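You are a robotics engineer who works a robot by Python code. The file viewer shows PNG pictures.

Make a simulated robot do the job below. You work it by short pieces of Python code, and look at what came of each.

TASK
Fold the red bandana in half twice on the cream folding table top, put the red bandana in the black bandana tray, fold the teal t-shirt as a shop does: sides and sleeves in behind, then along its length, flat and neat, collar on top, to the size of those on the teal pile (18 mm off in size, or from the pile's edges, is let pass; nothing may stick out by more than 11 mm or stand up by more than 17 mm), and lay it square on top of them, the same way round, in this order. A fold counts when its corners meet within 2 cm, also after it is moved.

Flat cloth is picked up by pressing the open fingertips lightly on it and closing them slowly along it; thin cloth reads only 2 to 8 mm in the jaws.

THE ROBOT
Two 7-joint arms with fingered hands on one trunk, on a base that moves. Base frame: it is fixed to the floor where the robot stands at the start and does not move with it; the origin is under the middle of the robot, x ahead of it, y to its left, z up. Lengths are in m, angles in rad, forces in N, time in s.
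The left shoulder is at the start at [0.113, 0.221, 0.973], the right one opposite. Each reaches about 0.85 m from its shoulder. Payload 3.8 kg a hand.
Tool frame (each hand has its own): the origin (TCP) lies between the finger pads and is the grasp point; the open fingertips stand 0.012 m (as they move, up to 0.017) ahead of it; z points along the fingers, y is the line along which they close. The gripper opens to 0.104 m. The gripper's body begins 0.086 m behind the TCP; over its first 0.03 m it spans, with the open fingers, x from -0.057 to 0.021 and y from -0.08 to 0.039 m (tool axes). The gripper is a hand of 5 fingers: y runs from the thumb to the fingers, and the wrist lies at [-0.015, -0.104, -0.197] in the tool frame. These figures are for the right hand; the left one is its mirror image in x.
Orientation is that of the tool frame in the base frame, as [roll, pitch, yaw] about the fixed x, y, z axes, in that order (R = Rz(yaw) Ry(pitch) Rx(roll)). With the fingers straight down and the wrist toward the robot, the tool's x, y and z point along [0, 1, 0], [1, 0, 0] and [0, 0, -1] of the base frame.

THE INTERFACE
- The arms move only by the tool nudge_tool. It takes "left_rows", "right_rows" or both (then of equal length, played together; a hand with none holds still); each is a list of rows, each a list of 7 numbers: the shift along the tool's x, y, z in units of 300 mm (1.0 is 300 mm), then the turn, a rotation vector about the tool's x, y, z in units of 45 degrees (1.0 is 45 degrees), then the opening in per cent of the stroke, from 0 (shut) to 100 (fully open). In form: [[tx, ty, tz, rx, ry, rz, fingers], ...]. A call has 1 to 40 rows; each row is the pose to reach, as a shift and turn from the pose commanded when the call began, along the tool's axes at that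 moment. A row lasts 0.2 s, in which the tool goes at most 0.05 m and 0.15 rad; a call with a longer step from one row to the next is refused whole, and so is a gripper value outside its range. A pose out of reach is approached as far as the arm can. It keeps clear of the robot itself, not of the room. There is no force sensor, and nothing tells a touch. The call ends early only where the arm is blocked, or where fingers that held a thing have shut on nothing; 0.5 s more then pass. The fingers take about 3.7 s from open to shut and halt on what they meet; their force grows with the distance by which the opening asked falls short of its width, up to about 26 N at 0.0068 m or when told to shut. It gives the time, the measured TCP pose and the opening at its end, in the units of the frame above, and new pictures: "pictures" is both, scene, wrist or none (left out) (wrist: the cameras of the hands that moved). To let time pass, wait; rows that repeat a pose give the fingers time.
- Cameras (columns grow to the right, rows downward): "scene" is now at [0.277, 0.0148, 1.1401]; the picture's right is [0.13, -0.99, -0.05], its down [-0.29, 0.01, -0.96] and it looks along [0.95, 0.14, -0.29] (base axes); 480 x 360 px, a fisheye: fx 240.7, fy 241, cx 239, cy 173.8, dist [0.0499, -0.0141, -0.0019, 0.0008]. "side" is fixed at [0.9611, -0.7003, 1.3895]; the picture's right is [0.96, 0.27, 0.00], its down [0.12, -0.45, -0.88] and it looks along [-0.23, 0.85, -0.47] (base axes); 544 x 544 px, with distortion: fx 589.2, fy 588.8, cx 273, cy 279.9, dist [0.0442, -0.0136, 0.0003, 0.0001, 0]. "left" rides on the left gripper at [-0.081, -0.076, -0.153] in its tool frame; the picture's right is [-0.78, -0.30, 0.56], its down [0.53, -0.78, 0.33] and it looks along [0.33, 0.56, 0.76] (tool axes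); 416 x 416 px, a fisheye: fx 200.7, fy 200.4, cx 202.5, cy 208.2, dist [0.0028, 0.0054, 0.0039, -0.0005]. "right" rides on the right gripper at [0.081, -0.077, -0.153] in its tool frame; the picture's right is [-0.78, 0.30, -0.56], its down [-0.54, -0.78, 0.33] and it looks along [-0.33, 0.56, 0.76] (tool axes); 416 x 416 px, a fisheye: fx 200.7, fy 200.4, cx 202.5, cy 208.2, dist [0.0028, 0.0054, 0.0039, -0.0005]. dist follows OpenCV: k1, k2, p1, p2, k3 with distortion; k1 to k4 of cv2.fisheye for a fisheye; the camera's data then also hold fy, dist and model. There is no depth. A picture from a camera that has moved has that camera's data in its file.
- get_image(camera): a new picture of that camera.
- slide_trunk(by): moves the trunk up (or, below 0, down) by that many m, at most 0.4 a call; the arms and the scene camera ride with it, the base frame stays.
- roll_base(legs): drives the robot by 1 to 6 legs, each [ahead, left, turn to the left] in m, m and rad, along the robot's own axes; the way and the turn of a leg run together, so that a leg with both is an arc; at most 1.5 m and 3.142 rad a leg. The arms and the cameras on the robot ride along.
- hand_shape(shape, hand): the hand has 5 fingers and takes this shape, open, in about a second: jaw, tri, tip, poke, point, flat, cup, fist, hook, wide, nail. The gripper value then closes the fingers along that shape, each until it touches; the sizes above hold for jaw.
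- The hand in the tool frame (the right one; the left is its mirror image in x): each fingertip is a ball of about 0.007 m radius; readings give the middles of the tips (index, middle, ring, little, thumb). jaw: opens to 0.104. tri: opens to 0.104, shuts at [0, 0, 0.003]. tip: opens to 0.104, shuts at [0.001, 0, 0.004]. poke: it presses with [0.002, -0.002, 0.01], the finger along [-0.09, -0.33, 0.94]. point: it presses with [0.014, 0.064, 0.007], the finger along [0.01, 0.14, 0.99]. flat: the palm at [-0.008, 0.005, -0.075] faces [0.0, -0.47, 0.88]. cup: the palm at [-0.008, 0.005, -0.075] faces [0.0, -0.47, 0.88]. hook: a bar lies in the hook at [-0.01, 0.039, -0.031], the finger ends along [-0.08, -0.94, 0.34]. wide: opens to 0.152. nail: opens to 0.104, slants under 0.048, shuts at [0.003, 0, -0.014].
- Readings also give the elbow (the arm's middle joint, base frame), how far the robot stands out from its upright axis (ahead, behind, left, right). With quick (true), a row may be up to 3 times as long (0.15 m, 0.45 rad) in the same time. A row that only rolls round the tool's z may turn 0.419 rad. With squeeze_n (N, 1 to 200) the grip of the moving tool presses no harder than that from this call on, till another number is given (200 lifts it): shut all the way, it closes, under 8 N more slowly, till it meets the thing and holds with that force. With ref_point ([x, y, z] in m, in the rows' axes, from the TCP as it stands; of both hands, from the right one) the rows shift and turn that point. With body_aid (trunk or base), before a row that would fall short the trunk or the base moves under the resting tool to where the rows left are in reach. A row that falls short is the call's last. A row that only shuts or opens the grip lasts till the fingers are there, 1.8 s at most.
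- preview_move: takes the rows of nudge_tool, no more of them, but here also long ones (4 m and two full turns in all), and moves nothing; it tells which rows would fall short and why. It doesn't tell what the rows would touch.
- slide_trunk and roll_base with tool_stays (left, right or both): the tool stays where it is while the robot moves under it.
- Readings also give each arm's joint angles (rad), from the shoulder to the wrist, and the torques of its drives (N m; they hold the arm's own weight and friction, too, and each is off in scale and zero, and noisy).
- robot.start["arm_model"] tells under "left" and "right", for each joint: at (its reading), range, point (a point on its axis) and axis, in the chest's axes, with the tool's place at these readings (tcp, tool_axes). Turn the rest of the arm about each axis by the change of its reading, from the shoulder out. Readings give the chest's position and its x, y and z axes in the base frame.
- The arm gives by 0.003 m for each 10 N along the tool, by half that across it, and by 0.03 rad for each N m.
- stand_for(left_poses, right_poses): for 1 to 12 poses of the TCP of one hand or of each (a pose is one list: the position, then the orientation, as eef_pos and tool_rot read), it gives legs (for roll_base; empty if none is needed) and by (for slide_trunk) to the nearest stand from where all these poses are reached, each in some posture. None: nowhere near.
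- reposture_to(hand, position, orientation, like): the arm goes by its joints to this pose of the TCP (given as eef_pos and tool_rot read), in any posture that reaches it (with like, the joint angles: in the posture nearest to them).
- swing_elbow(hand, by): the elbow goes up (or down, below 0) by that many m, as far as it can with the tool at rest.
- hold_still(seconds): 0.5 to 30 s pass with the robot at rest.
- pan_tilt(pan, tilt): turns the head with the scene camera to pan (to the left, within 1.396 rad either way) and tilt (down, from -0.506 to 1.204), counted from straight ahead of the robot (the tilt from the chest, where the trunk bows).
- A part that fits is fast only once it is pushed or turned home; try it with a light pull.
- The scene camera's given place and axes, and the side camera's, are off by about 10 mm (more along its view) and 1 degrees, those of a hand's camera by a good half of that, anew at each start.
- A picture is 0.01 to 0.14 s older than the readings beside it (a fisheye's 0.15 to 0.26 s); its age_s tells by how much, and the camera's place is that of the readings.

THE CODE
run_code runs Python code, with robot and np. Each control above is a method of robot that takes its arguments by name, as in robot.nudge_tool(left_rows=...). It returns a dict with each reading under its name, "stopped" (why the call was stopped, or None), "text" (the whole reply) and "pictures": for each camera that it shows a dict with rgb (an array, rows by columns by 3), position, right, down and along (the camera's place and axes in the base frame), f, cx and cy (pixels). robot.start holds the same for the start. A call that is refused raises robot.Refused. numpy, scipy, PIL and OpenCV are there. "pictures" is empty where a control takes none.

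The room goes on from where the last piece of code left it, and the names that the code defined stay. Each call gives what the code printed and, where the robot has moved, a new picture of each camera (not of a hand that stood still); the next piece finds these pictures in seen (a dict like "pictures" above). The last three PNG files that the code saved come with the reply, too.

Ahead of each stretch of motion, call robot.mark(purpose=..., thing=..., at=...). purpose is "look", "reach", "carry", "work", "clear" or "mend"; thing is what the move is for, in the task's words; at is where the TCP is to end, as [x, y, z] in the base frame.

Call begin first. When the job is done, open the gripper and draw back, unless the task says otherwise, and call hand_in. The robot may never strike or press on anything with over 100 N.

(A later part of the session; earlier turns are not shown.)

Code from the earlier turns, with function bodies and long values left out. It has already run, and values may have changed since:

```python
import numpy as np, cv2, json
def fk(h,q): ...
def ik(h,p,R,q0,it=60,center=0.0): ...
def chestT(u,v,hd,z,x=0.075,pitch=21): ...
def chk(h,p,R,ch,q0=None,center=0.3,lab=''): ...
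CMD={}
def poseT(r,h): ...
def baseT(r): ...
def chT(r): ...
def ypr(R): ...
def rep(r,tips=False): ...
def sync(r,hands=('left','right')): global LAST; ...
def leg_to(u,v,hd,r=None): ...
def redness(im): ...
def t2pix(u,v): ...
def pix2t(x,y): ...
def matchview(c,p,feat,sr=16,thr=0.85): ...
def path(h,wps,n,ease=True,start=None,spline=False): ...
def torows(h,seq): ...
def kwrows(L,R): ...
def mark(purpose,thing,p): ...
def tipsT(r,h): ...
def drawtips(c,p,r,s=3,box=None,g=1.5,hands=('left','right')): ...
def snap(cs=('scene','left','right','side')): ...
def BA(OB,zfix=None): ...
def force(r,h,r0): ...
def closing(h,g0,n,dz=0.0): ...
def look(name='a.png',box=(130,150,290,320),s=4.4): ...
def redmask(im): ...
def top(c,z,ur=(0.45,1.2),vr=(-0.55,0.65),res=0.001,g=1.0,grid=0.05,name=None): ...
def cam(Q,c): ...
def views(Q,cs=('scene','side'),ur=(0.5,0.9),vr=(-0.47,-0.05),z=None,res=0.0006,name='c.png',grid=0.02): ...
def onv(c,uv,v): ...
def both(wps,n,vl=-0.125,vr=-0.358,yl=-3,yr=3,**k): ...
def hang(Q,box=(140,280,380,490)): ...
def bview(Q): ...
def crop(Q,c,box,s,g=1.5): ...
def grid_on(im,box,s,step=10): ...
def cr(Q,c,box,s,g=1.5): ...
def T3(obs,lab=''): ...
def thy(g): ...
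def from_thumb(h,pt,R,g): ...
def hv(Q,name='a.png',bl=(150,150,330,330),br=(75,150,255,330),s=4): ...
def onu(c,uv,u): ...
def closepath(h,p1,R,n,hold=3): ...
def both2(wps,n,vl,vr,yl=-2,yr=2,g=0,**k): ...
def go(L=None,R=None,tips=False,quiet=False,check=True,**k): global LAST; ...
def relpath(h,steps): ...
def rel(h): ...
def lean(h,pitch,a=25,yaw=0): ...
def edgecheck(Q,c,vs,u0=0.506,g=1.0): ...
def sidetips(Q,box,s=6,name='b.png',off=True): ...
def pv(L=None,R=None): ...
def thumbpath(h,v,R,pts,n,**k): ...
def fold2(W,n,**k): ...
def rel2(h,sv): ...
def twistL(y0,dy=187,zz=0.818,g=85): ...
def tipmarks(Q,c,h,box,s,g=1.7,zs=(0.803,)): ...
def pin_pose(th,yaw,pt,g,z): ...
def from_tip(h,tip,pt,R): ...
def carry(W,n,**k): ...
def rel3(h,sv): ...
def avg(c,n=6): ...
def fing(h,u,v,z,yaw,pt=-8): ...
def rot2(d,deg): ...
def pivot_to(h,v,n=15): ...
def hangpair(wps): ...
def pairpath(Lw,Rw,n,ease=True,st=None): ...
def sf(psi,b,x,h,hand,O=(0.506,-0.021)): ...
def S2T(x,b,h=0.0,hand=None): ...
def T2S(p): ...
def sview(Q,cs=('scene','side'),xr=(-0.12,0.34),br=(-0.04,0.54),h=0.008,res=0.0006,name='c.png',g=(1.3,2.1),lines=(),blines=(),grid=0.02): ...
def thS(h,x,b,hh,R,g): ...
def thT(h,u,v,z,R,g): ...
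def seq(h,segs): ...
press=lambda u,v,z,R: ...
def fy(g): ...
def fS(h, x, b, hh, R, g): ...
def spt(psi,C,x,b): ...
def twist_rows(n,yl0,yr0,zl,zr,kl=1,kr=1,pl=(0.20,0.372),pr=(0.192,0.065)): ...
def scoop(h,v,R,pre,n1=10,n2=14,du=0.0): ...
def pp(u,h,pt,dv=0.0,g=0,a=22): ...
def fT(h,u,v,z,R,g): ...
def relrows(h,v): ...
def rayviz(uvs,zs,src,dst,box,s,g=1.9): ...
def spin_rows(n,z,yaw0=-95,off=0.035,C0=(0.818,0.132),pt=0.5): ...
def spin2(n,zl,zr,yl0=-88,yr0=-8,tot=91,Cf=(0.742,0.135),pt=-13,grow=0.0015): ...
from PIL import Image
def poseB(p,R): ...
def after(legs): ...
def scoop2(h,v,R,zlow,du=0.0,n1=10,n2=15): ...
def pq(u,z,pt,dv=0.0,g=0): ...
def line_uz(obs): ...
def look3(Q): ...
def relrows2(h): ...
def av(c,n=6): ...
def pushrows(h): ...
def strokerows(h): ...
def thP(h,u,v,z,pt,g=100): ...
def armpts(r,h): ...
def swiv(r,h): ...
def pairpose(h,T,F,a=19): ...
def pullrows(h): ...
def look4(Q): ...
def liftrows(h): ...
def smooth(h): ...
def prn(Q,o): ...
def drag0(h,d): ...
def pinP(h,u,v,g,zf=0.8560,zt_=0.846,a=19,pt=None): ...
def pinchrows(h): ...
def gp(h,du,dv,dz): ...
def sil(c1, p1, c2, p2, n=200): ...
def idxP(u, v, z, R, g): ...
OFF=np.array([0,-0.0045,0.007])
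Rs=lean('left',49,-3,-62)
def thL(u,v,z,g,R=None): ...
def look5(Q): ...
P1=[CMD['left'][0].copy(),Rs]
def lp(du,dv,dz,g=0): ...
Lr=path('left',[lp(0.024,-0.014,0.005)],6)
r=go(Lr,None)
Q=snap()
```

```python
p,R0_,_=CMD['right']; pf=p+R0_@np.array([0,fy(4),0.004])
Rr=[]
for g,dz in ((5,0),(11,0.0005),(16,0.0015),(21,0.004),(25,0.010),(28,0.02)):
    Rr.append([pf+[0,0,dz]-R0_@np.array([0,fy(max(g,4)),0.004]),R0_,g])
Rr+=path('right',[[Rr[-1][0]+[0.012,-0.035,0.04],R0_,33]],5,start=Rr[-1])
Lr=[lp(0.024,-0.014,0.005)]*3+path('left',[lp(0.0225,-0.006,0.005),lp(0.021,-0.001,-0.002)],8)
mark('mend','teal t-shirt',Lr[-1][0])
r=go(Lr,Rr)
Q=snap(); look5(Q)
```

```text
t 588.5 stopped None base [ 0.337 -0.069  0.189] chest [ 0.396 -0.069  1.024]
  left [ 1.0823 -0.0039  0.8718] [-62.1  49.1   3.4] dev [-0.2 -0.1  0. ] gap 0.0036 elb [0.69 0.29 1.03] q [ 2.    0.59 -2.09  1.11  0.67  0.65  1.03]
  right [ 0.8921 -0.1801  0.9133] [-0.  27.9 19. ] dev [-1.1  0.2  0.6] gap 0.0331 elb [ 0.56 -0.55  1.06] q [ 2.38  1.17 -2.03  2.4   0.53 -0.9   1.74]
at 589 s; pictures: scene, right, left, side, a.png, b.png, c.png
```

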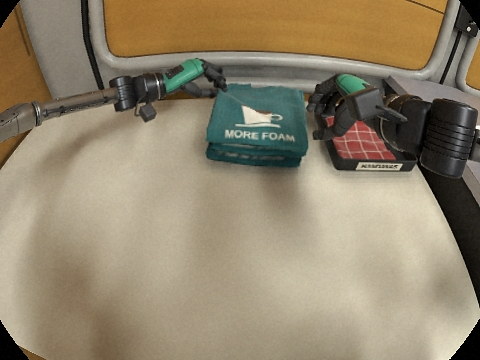

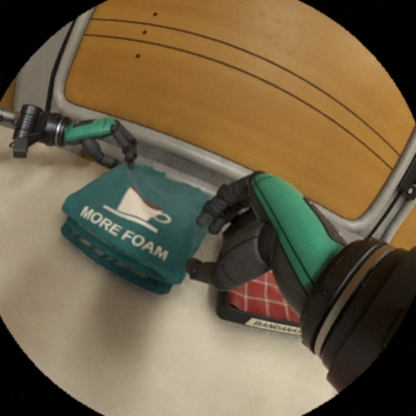

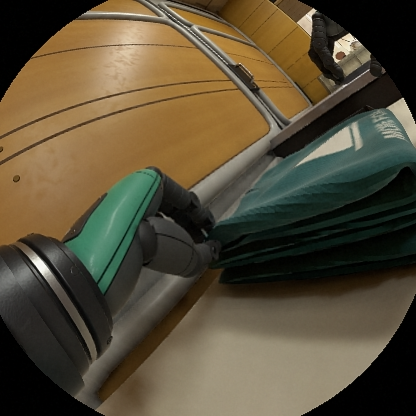

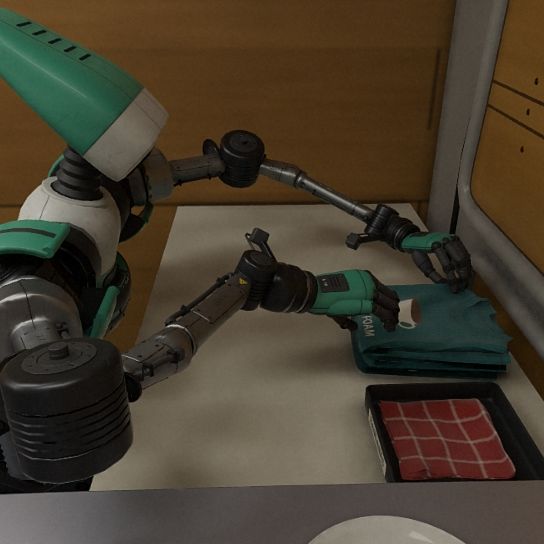

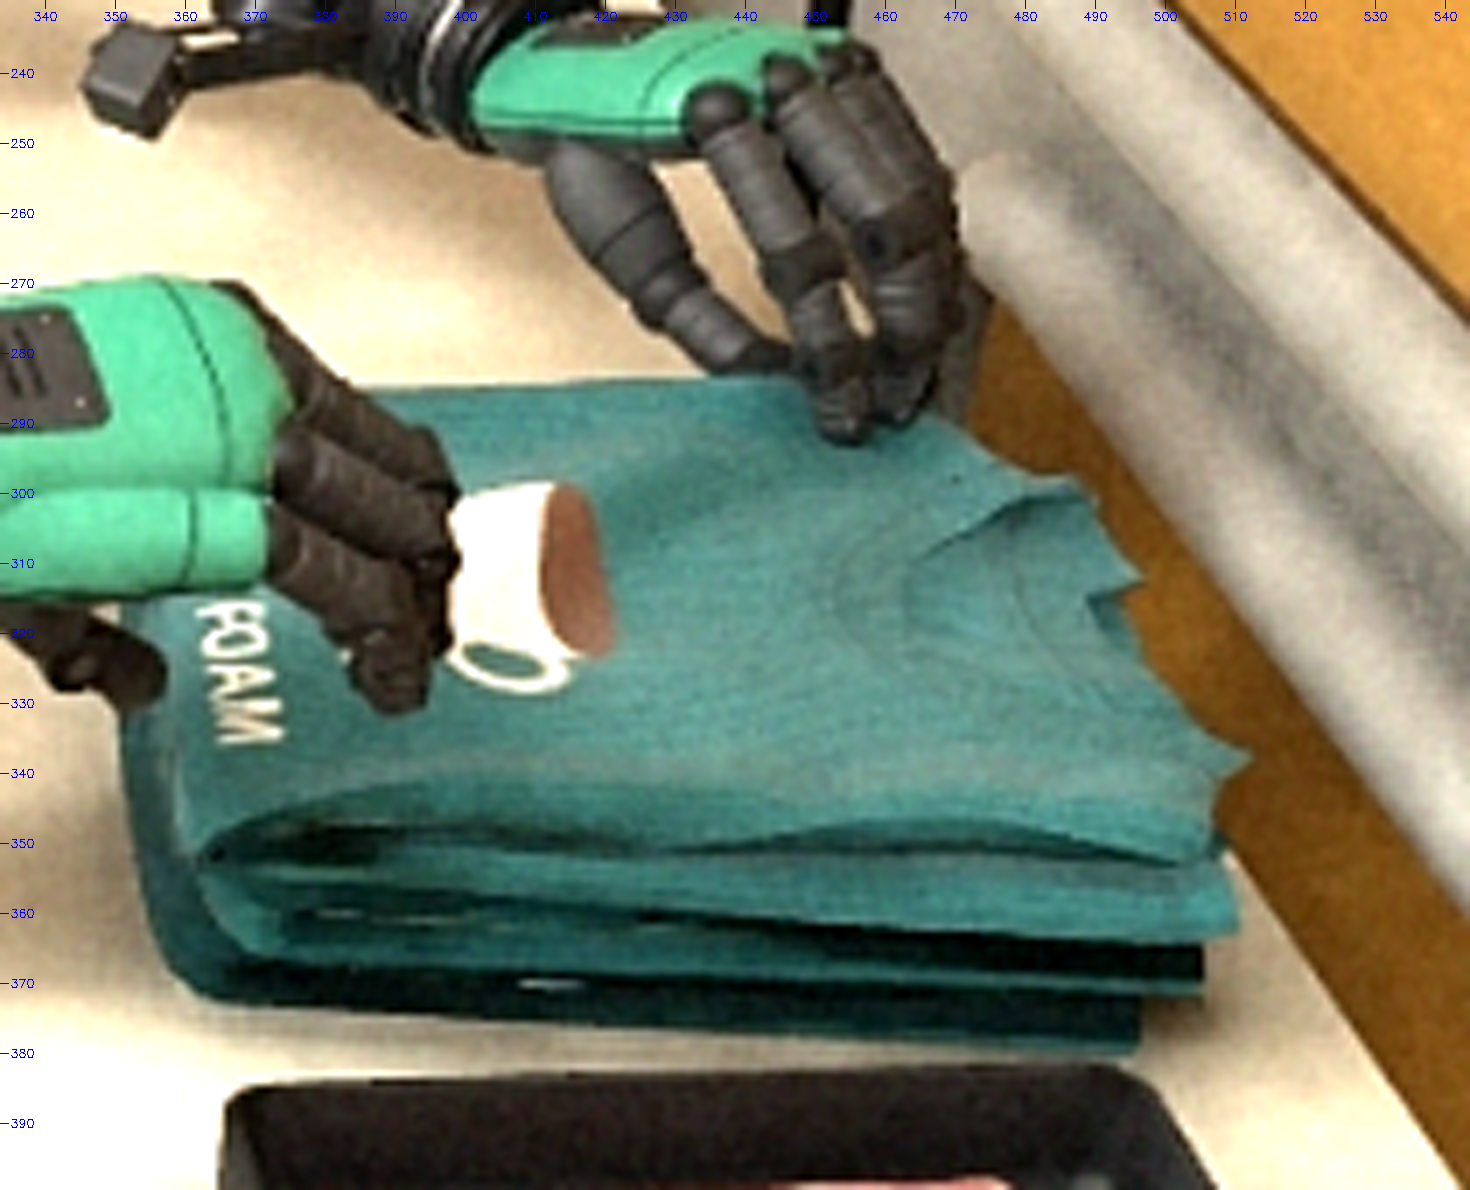

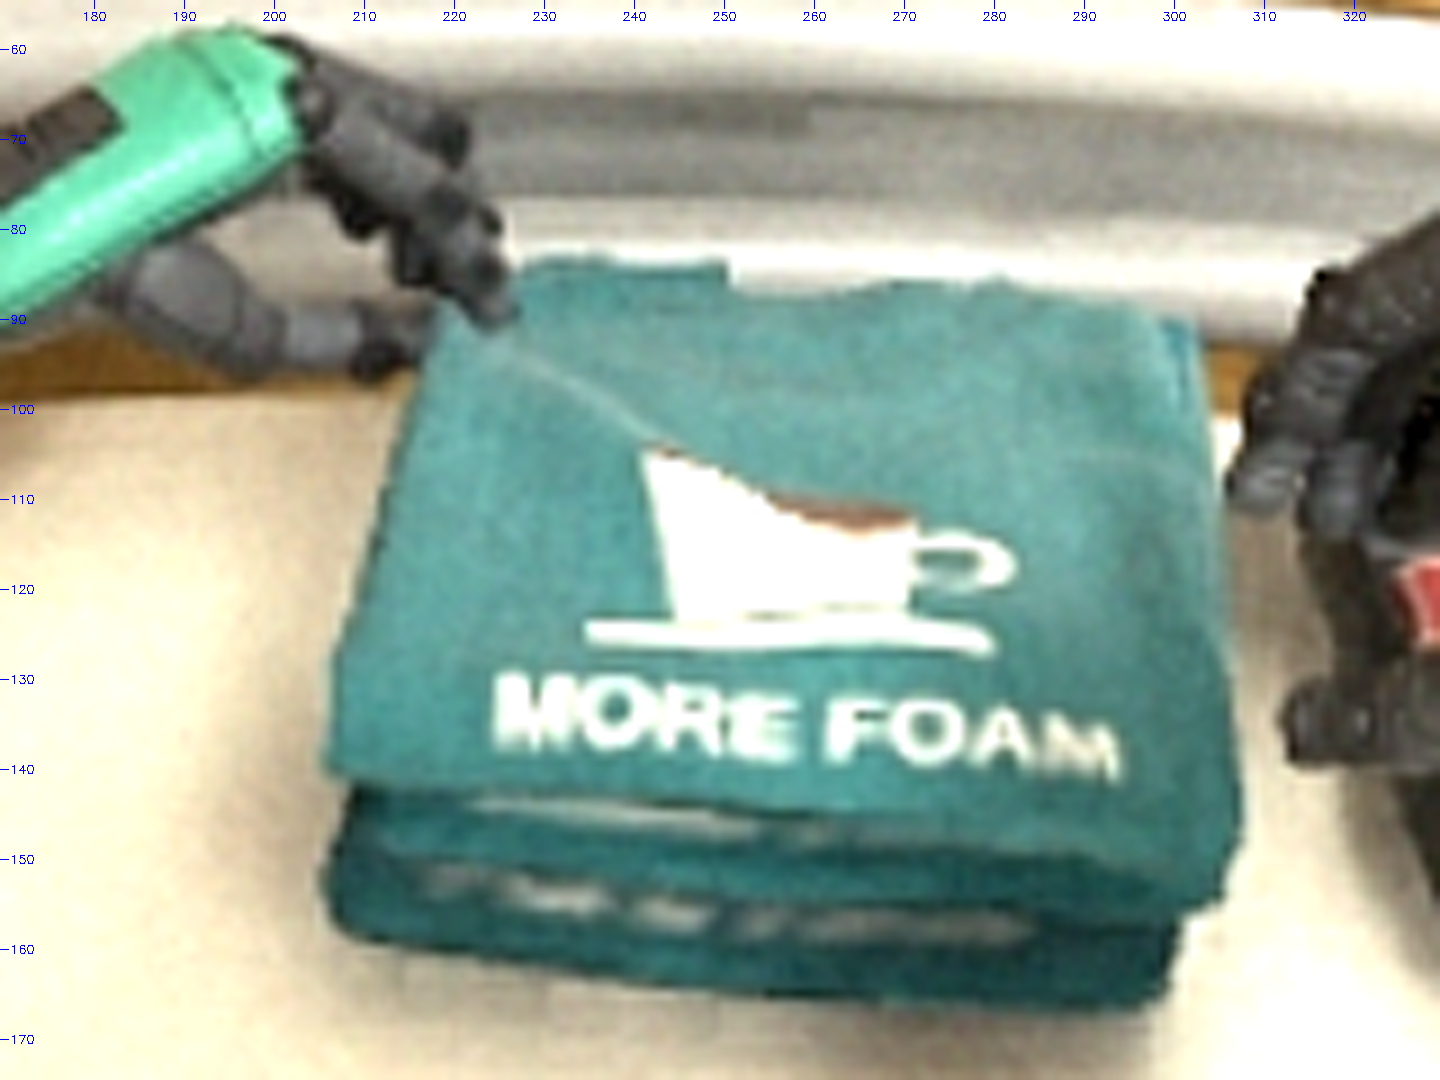

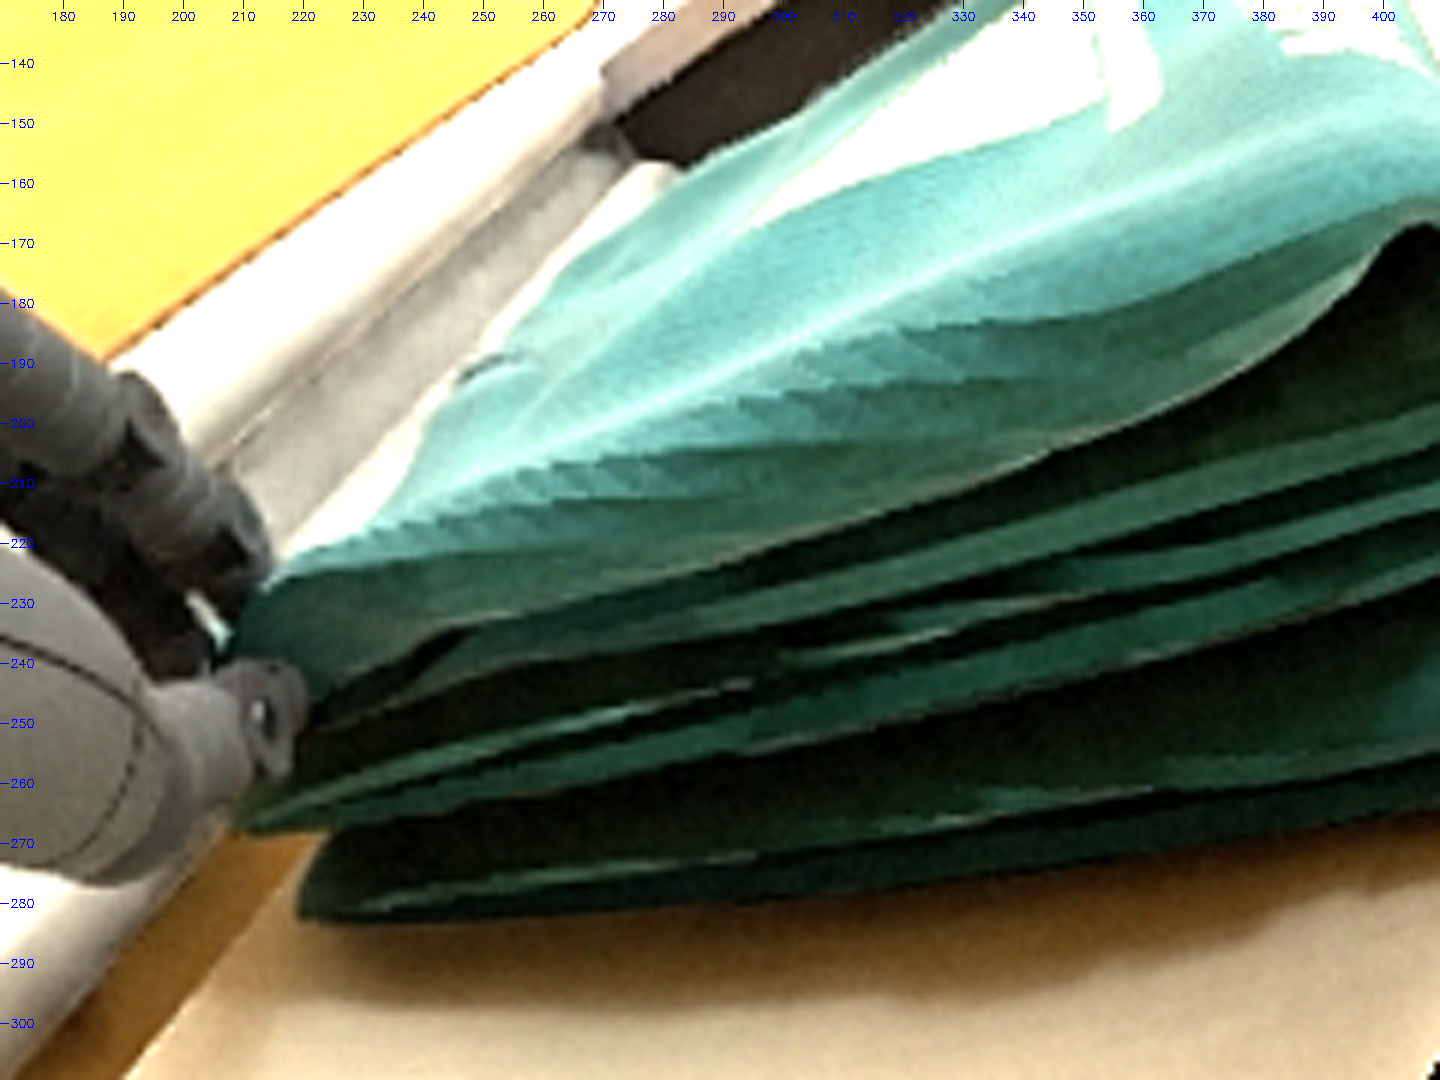

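```python
Ar=av('right',6)
Image.fromarray(cr({'right':{'rgb':Ar}},'right',(50,140,220,305),8,1.8)).save('a.png')
o=prn(Q,dict(cupL=dict(s=(241.3,104.3),d=(413,298.5)),cupR=dict(s=(271.5,112),d=(421,323)),tipR=dict(s=(280.5,85.7),d=(512,337.5)),tipL=dict(s=(236,83),d=(489.5,300.5)),A=dict(s=(250,84),d=(496.5,312.5)),M=dict(s=(294,141),d=(365,335.5))))
```

```text
cupL [ 0.9951 -0.0531  0.8753] [array([-0. , -0.1]), array([-0.1,  0.1])]
cupR [ 0.9935 -0.1154  0.8616] [array([-0.4, -1.2]), array([-0.8,  1.3])]
tipR [ 1.1325 -0.1517  0.855 ] [array([-0.2, -0.7]), array([-0.6,  1. ])]
tipL [ 1.1369 -0.0373  0.858 ] [array([-0.3, -0.8]), array([-0.5,  1.1])]
A [ 1.1367 -0.0733  0.8551] [array([-0.2, -0.6]), array([-0.4,  0.9])]
M [ 0.8953 -0.1484  0.862 ] [array([-0.1, -0.4]), array([-0.3,  0.4])]
at 593 s; pictures: a.png
```

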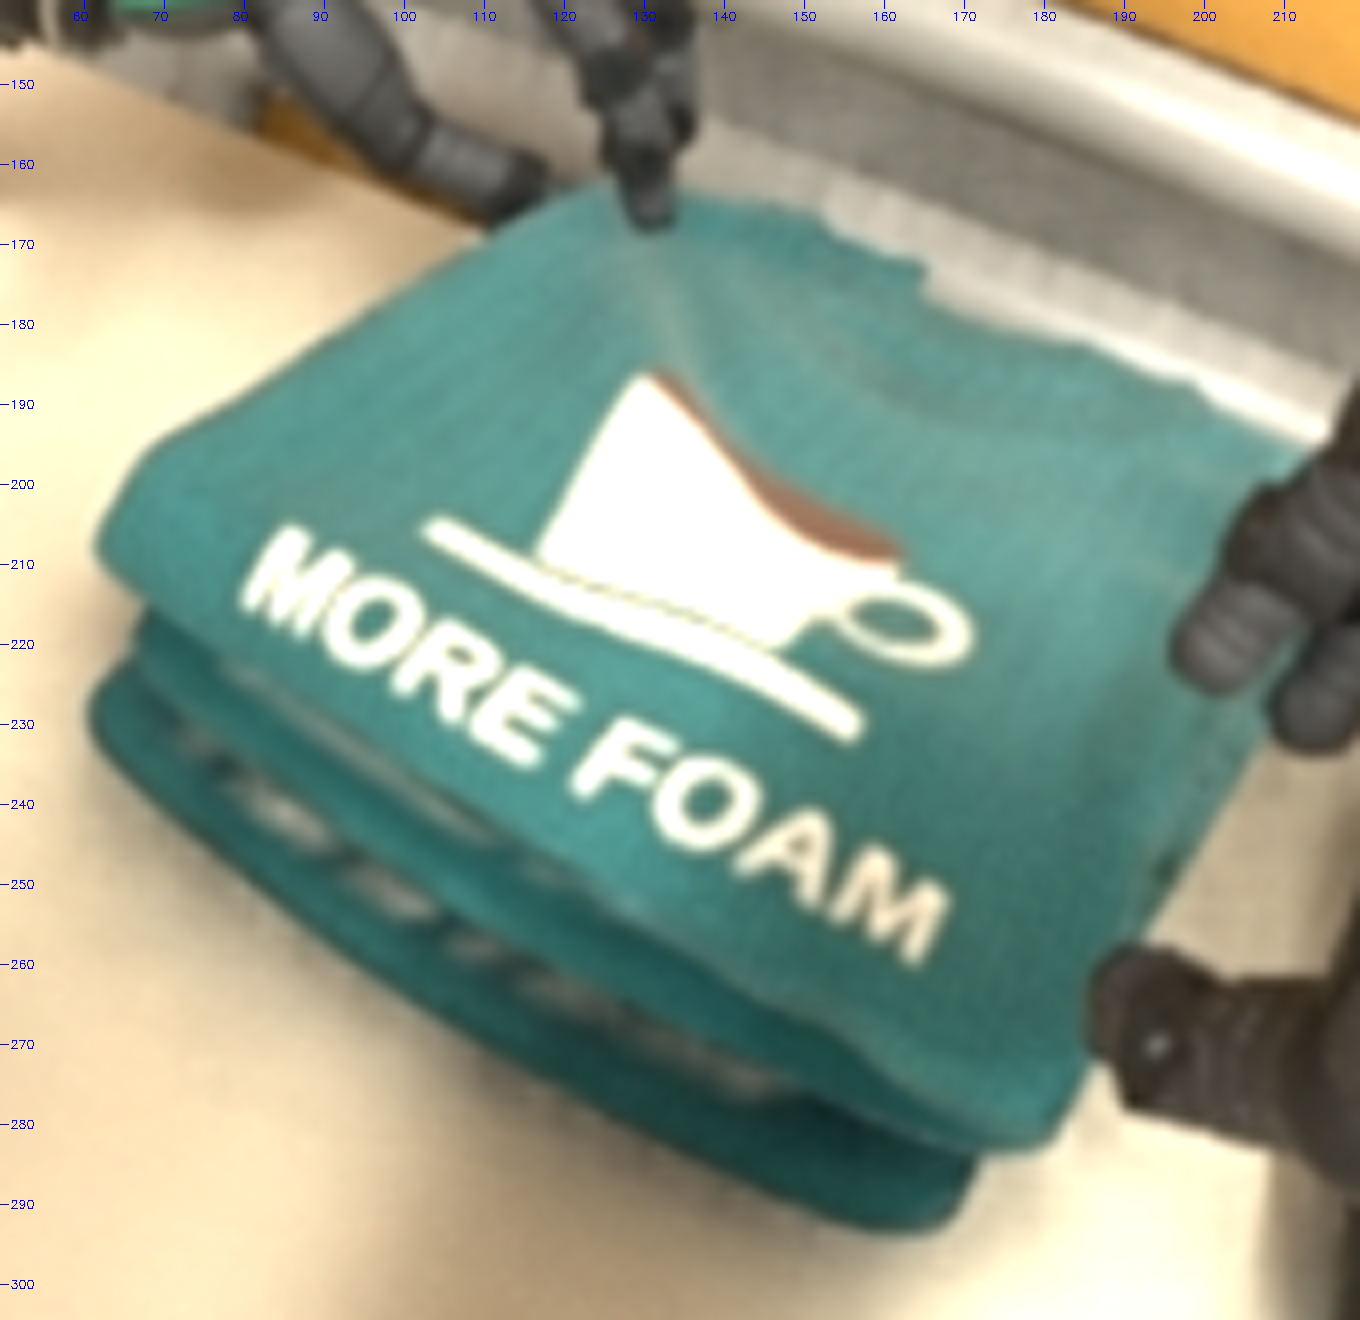

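```python
t0=np.array([1.060+0.021,0.005-0.001,0.858-0.002])
Lr=[thL(*(t0+d),g) for d,g in (((0,0,0),5),((0,0,0.0005),10),((0,0.001,0.001),15),((0,0.004,0.001),20),((0,0.009,0.001),25),((0,0.016,0.0015),30),((0,0.025,0.003),34))]
end=thL(1.055,0.075,0.885,40,lean('left',40,-3,-58))
Lr+=path('left',[thL(1.075,0.050,0.868,38),end],6,start=Lr[-1],ease=False)
mark('clear','teal t-shirt',end[0])
r=go(Lr,None)
Q=snap(); look5(Q)
Image.fromarray(cr(Q,'left',(190,100,400,280),7,2.2)).save('c.png')
```

```text
t 597.2 stopped None base [ 0.337 -0.069  0.189] chest [ 0.395 -0.069  1.025]
  left [1.0656 0.0535 0.9142] [-57.6  40.    2.8] dev [0.1 0.1 1.4] gap 0.0409 elb [0.66 0.33 1.08] q [ 2.26  0.72 -2.24  1.28  0.44  0.55  1.34]
  right [ 0.8922 -0.1799  0.913 ] [-0.  27.9 18.9] dev [-1.1  0.4  0.3] gap 0.0331 elb [ 0.56 -0.55  1.07] q [ 2.37  1.17 -2.03  2.4   0.52 -0.9   1.74]
at 597 s; pictures: scene, left, side, a.png, b.png, c.png
```

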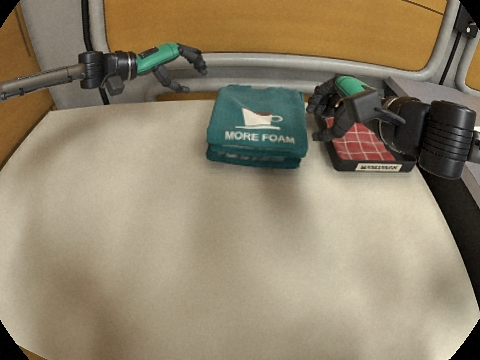

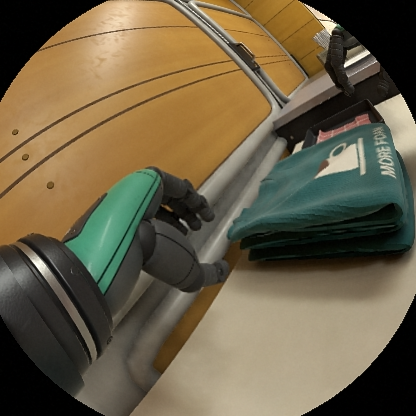

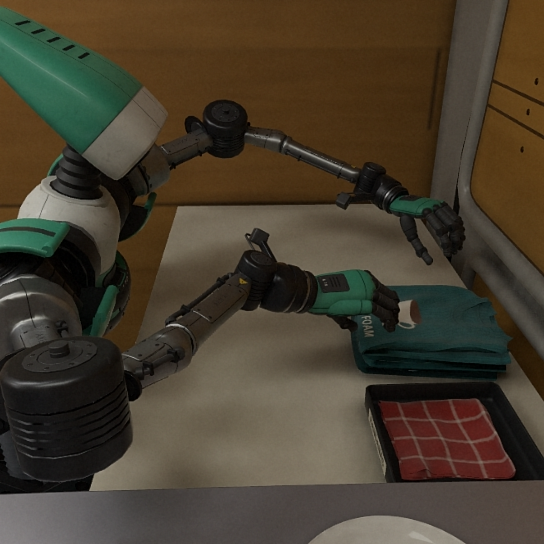

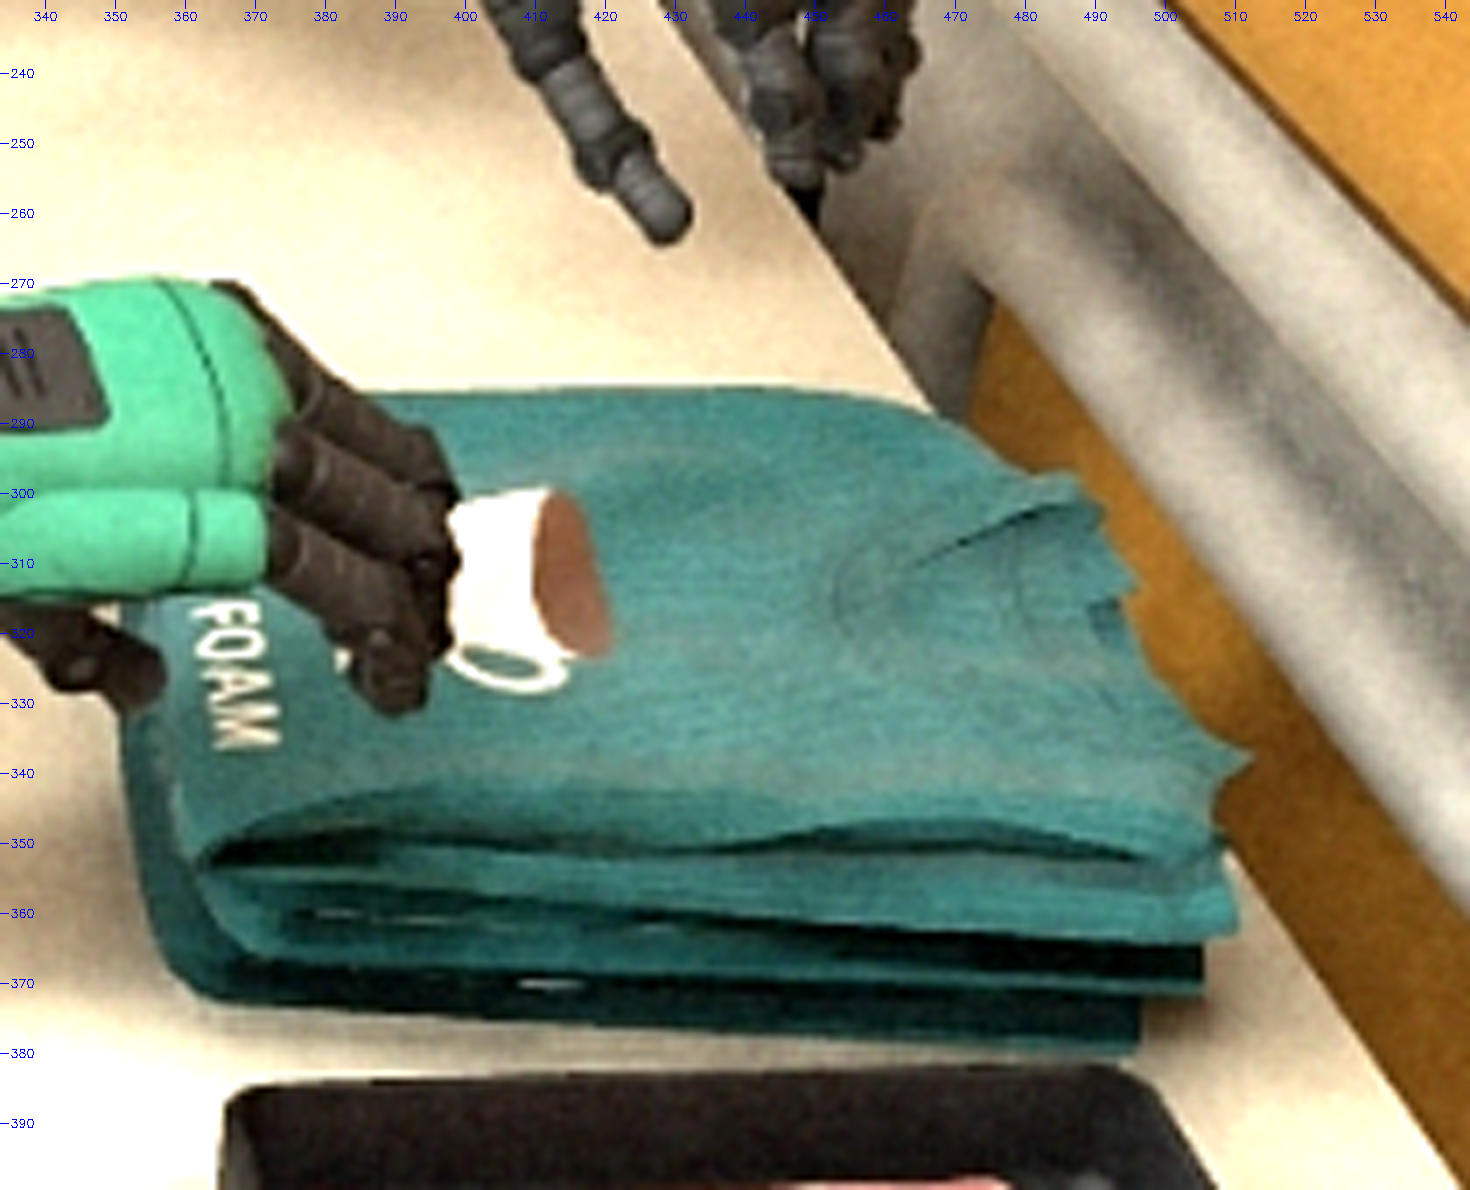

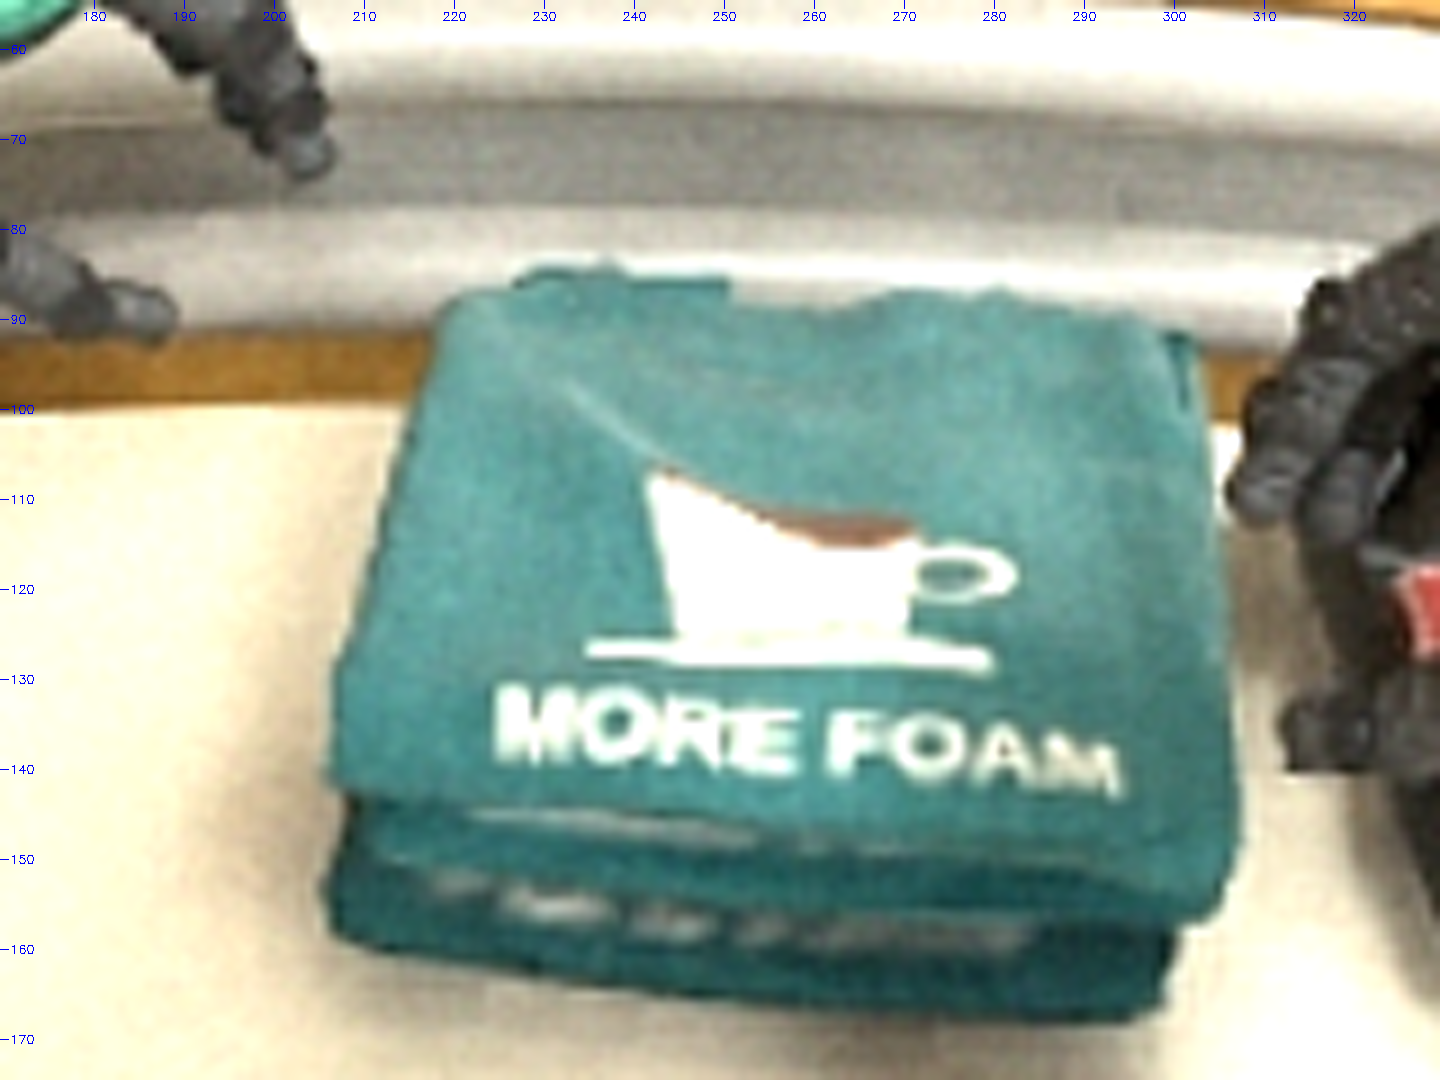

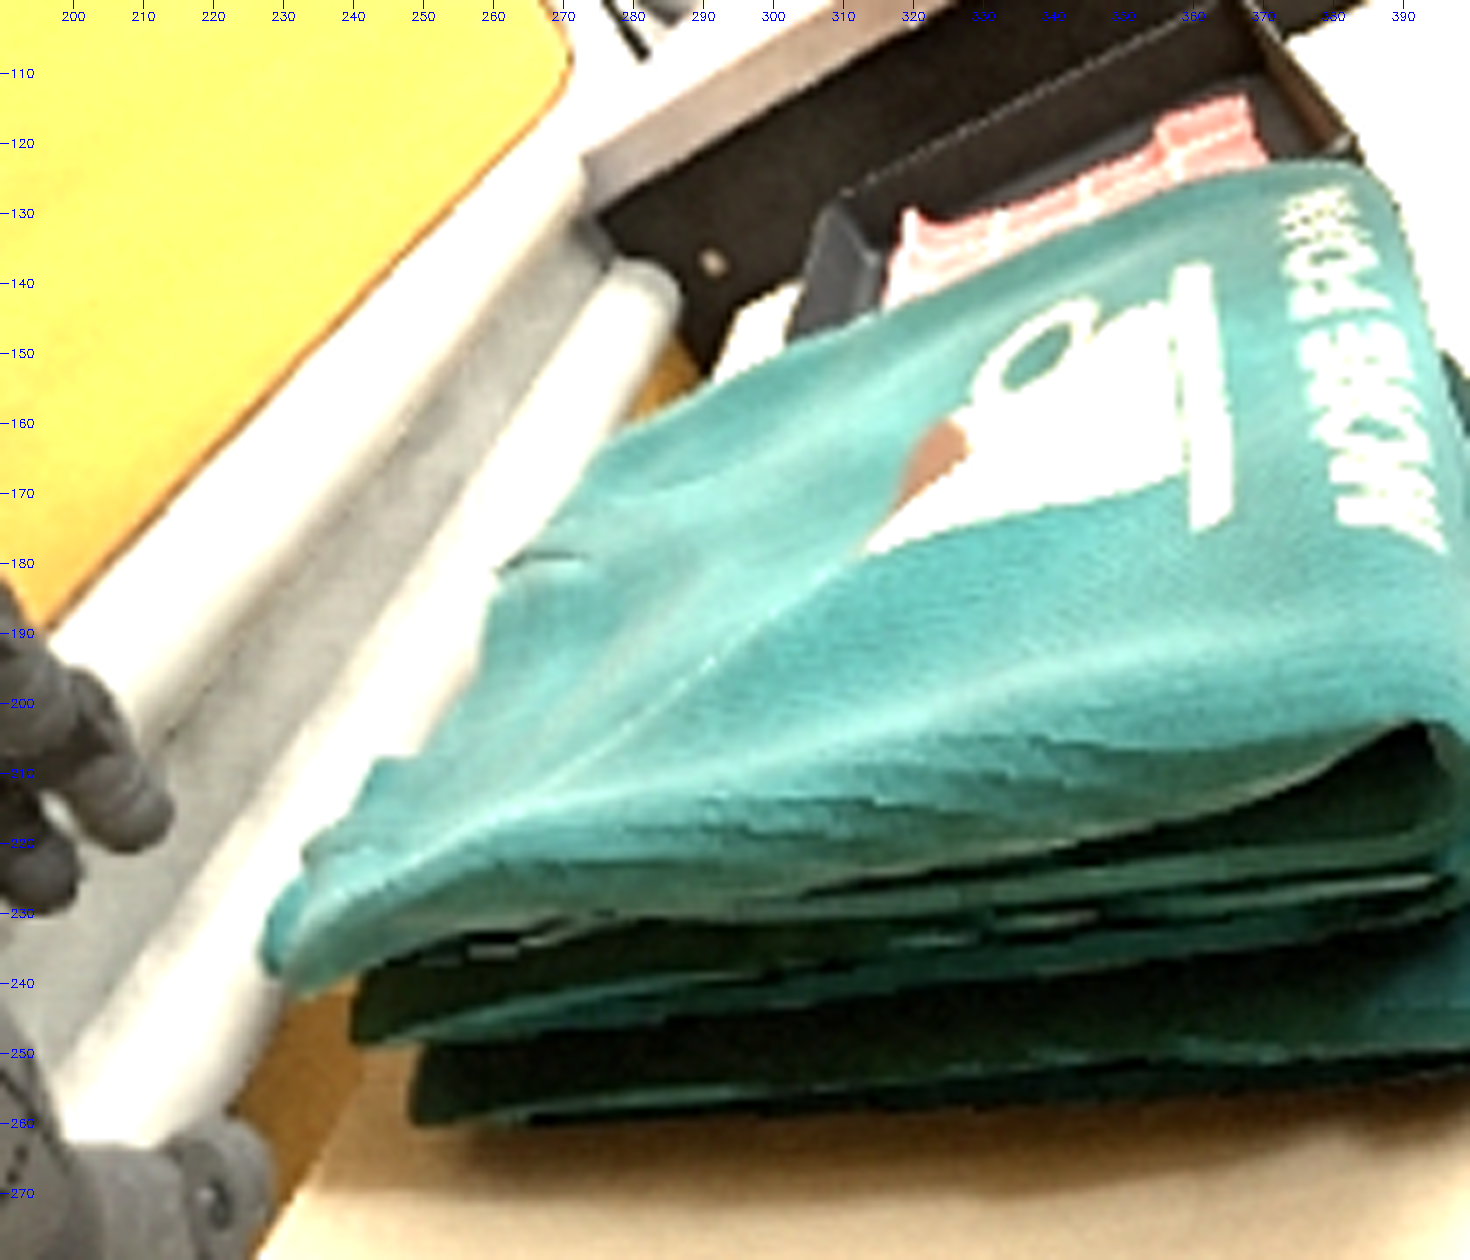

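```python
Q=snap()
AV={c:{'rgb':av(c,6)} for c in ('left','right','scene','side')}
Image.fromarray(cr(AV,'right',(50,140,220,305),8,1.7)).save('a.png')
Image.fromarray(cr(AV,'left',(220,110,416,270),8,1.6)).save('b.png')
Image.fromarray(cr(AV,'scene',(195,72,320,175),12,1.4)).save('c.png')
```

```text
at 597 s; pictures: a.png, b.png, c.png
```

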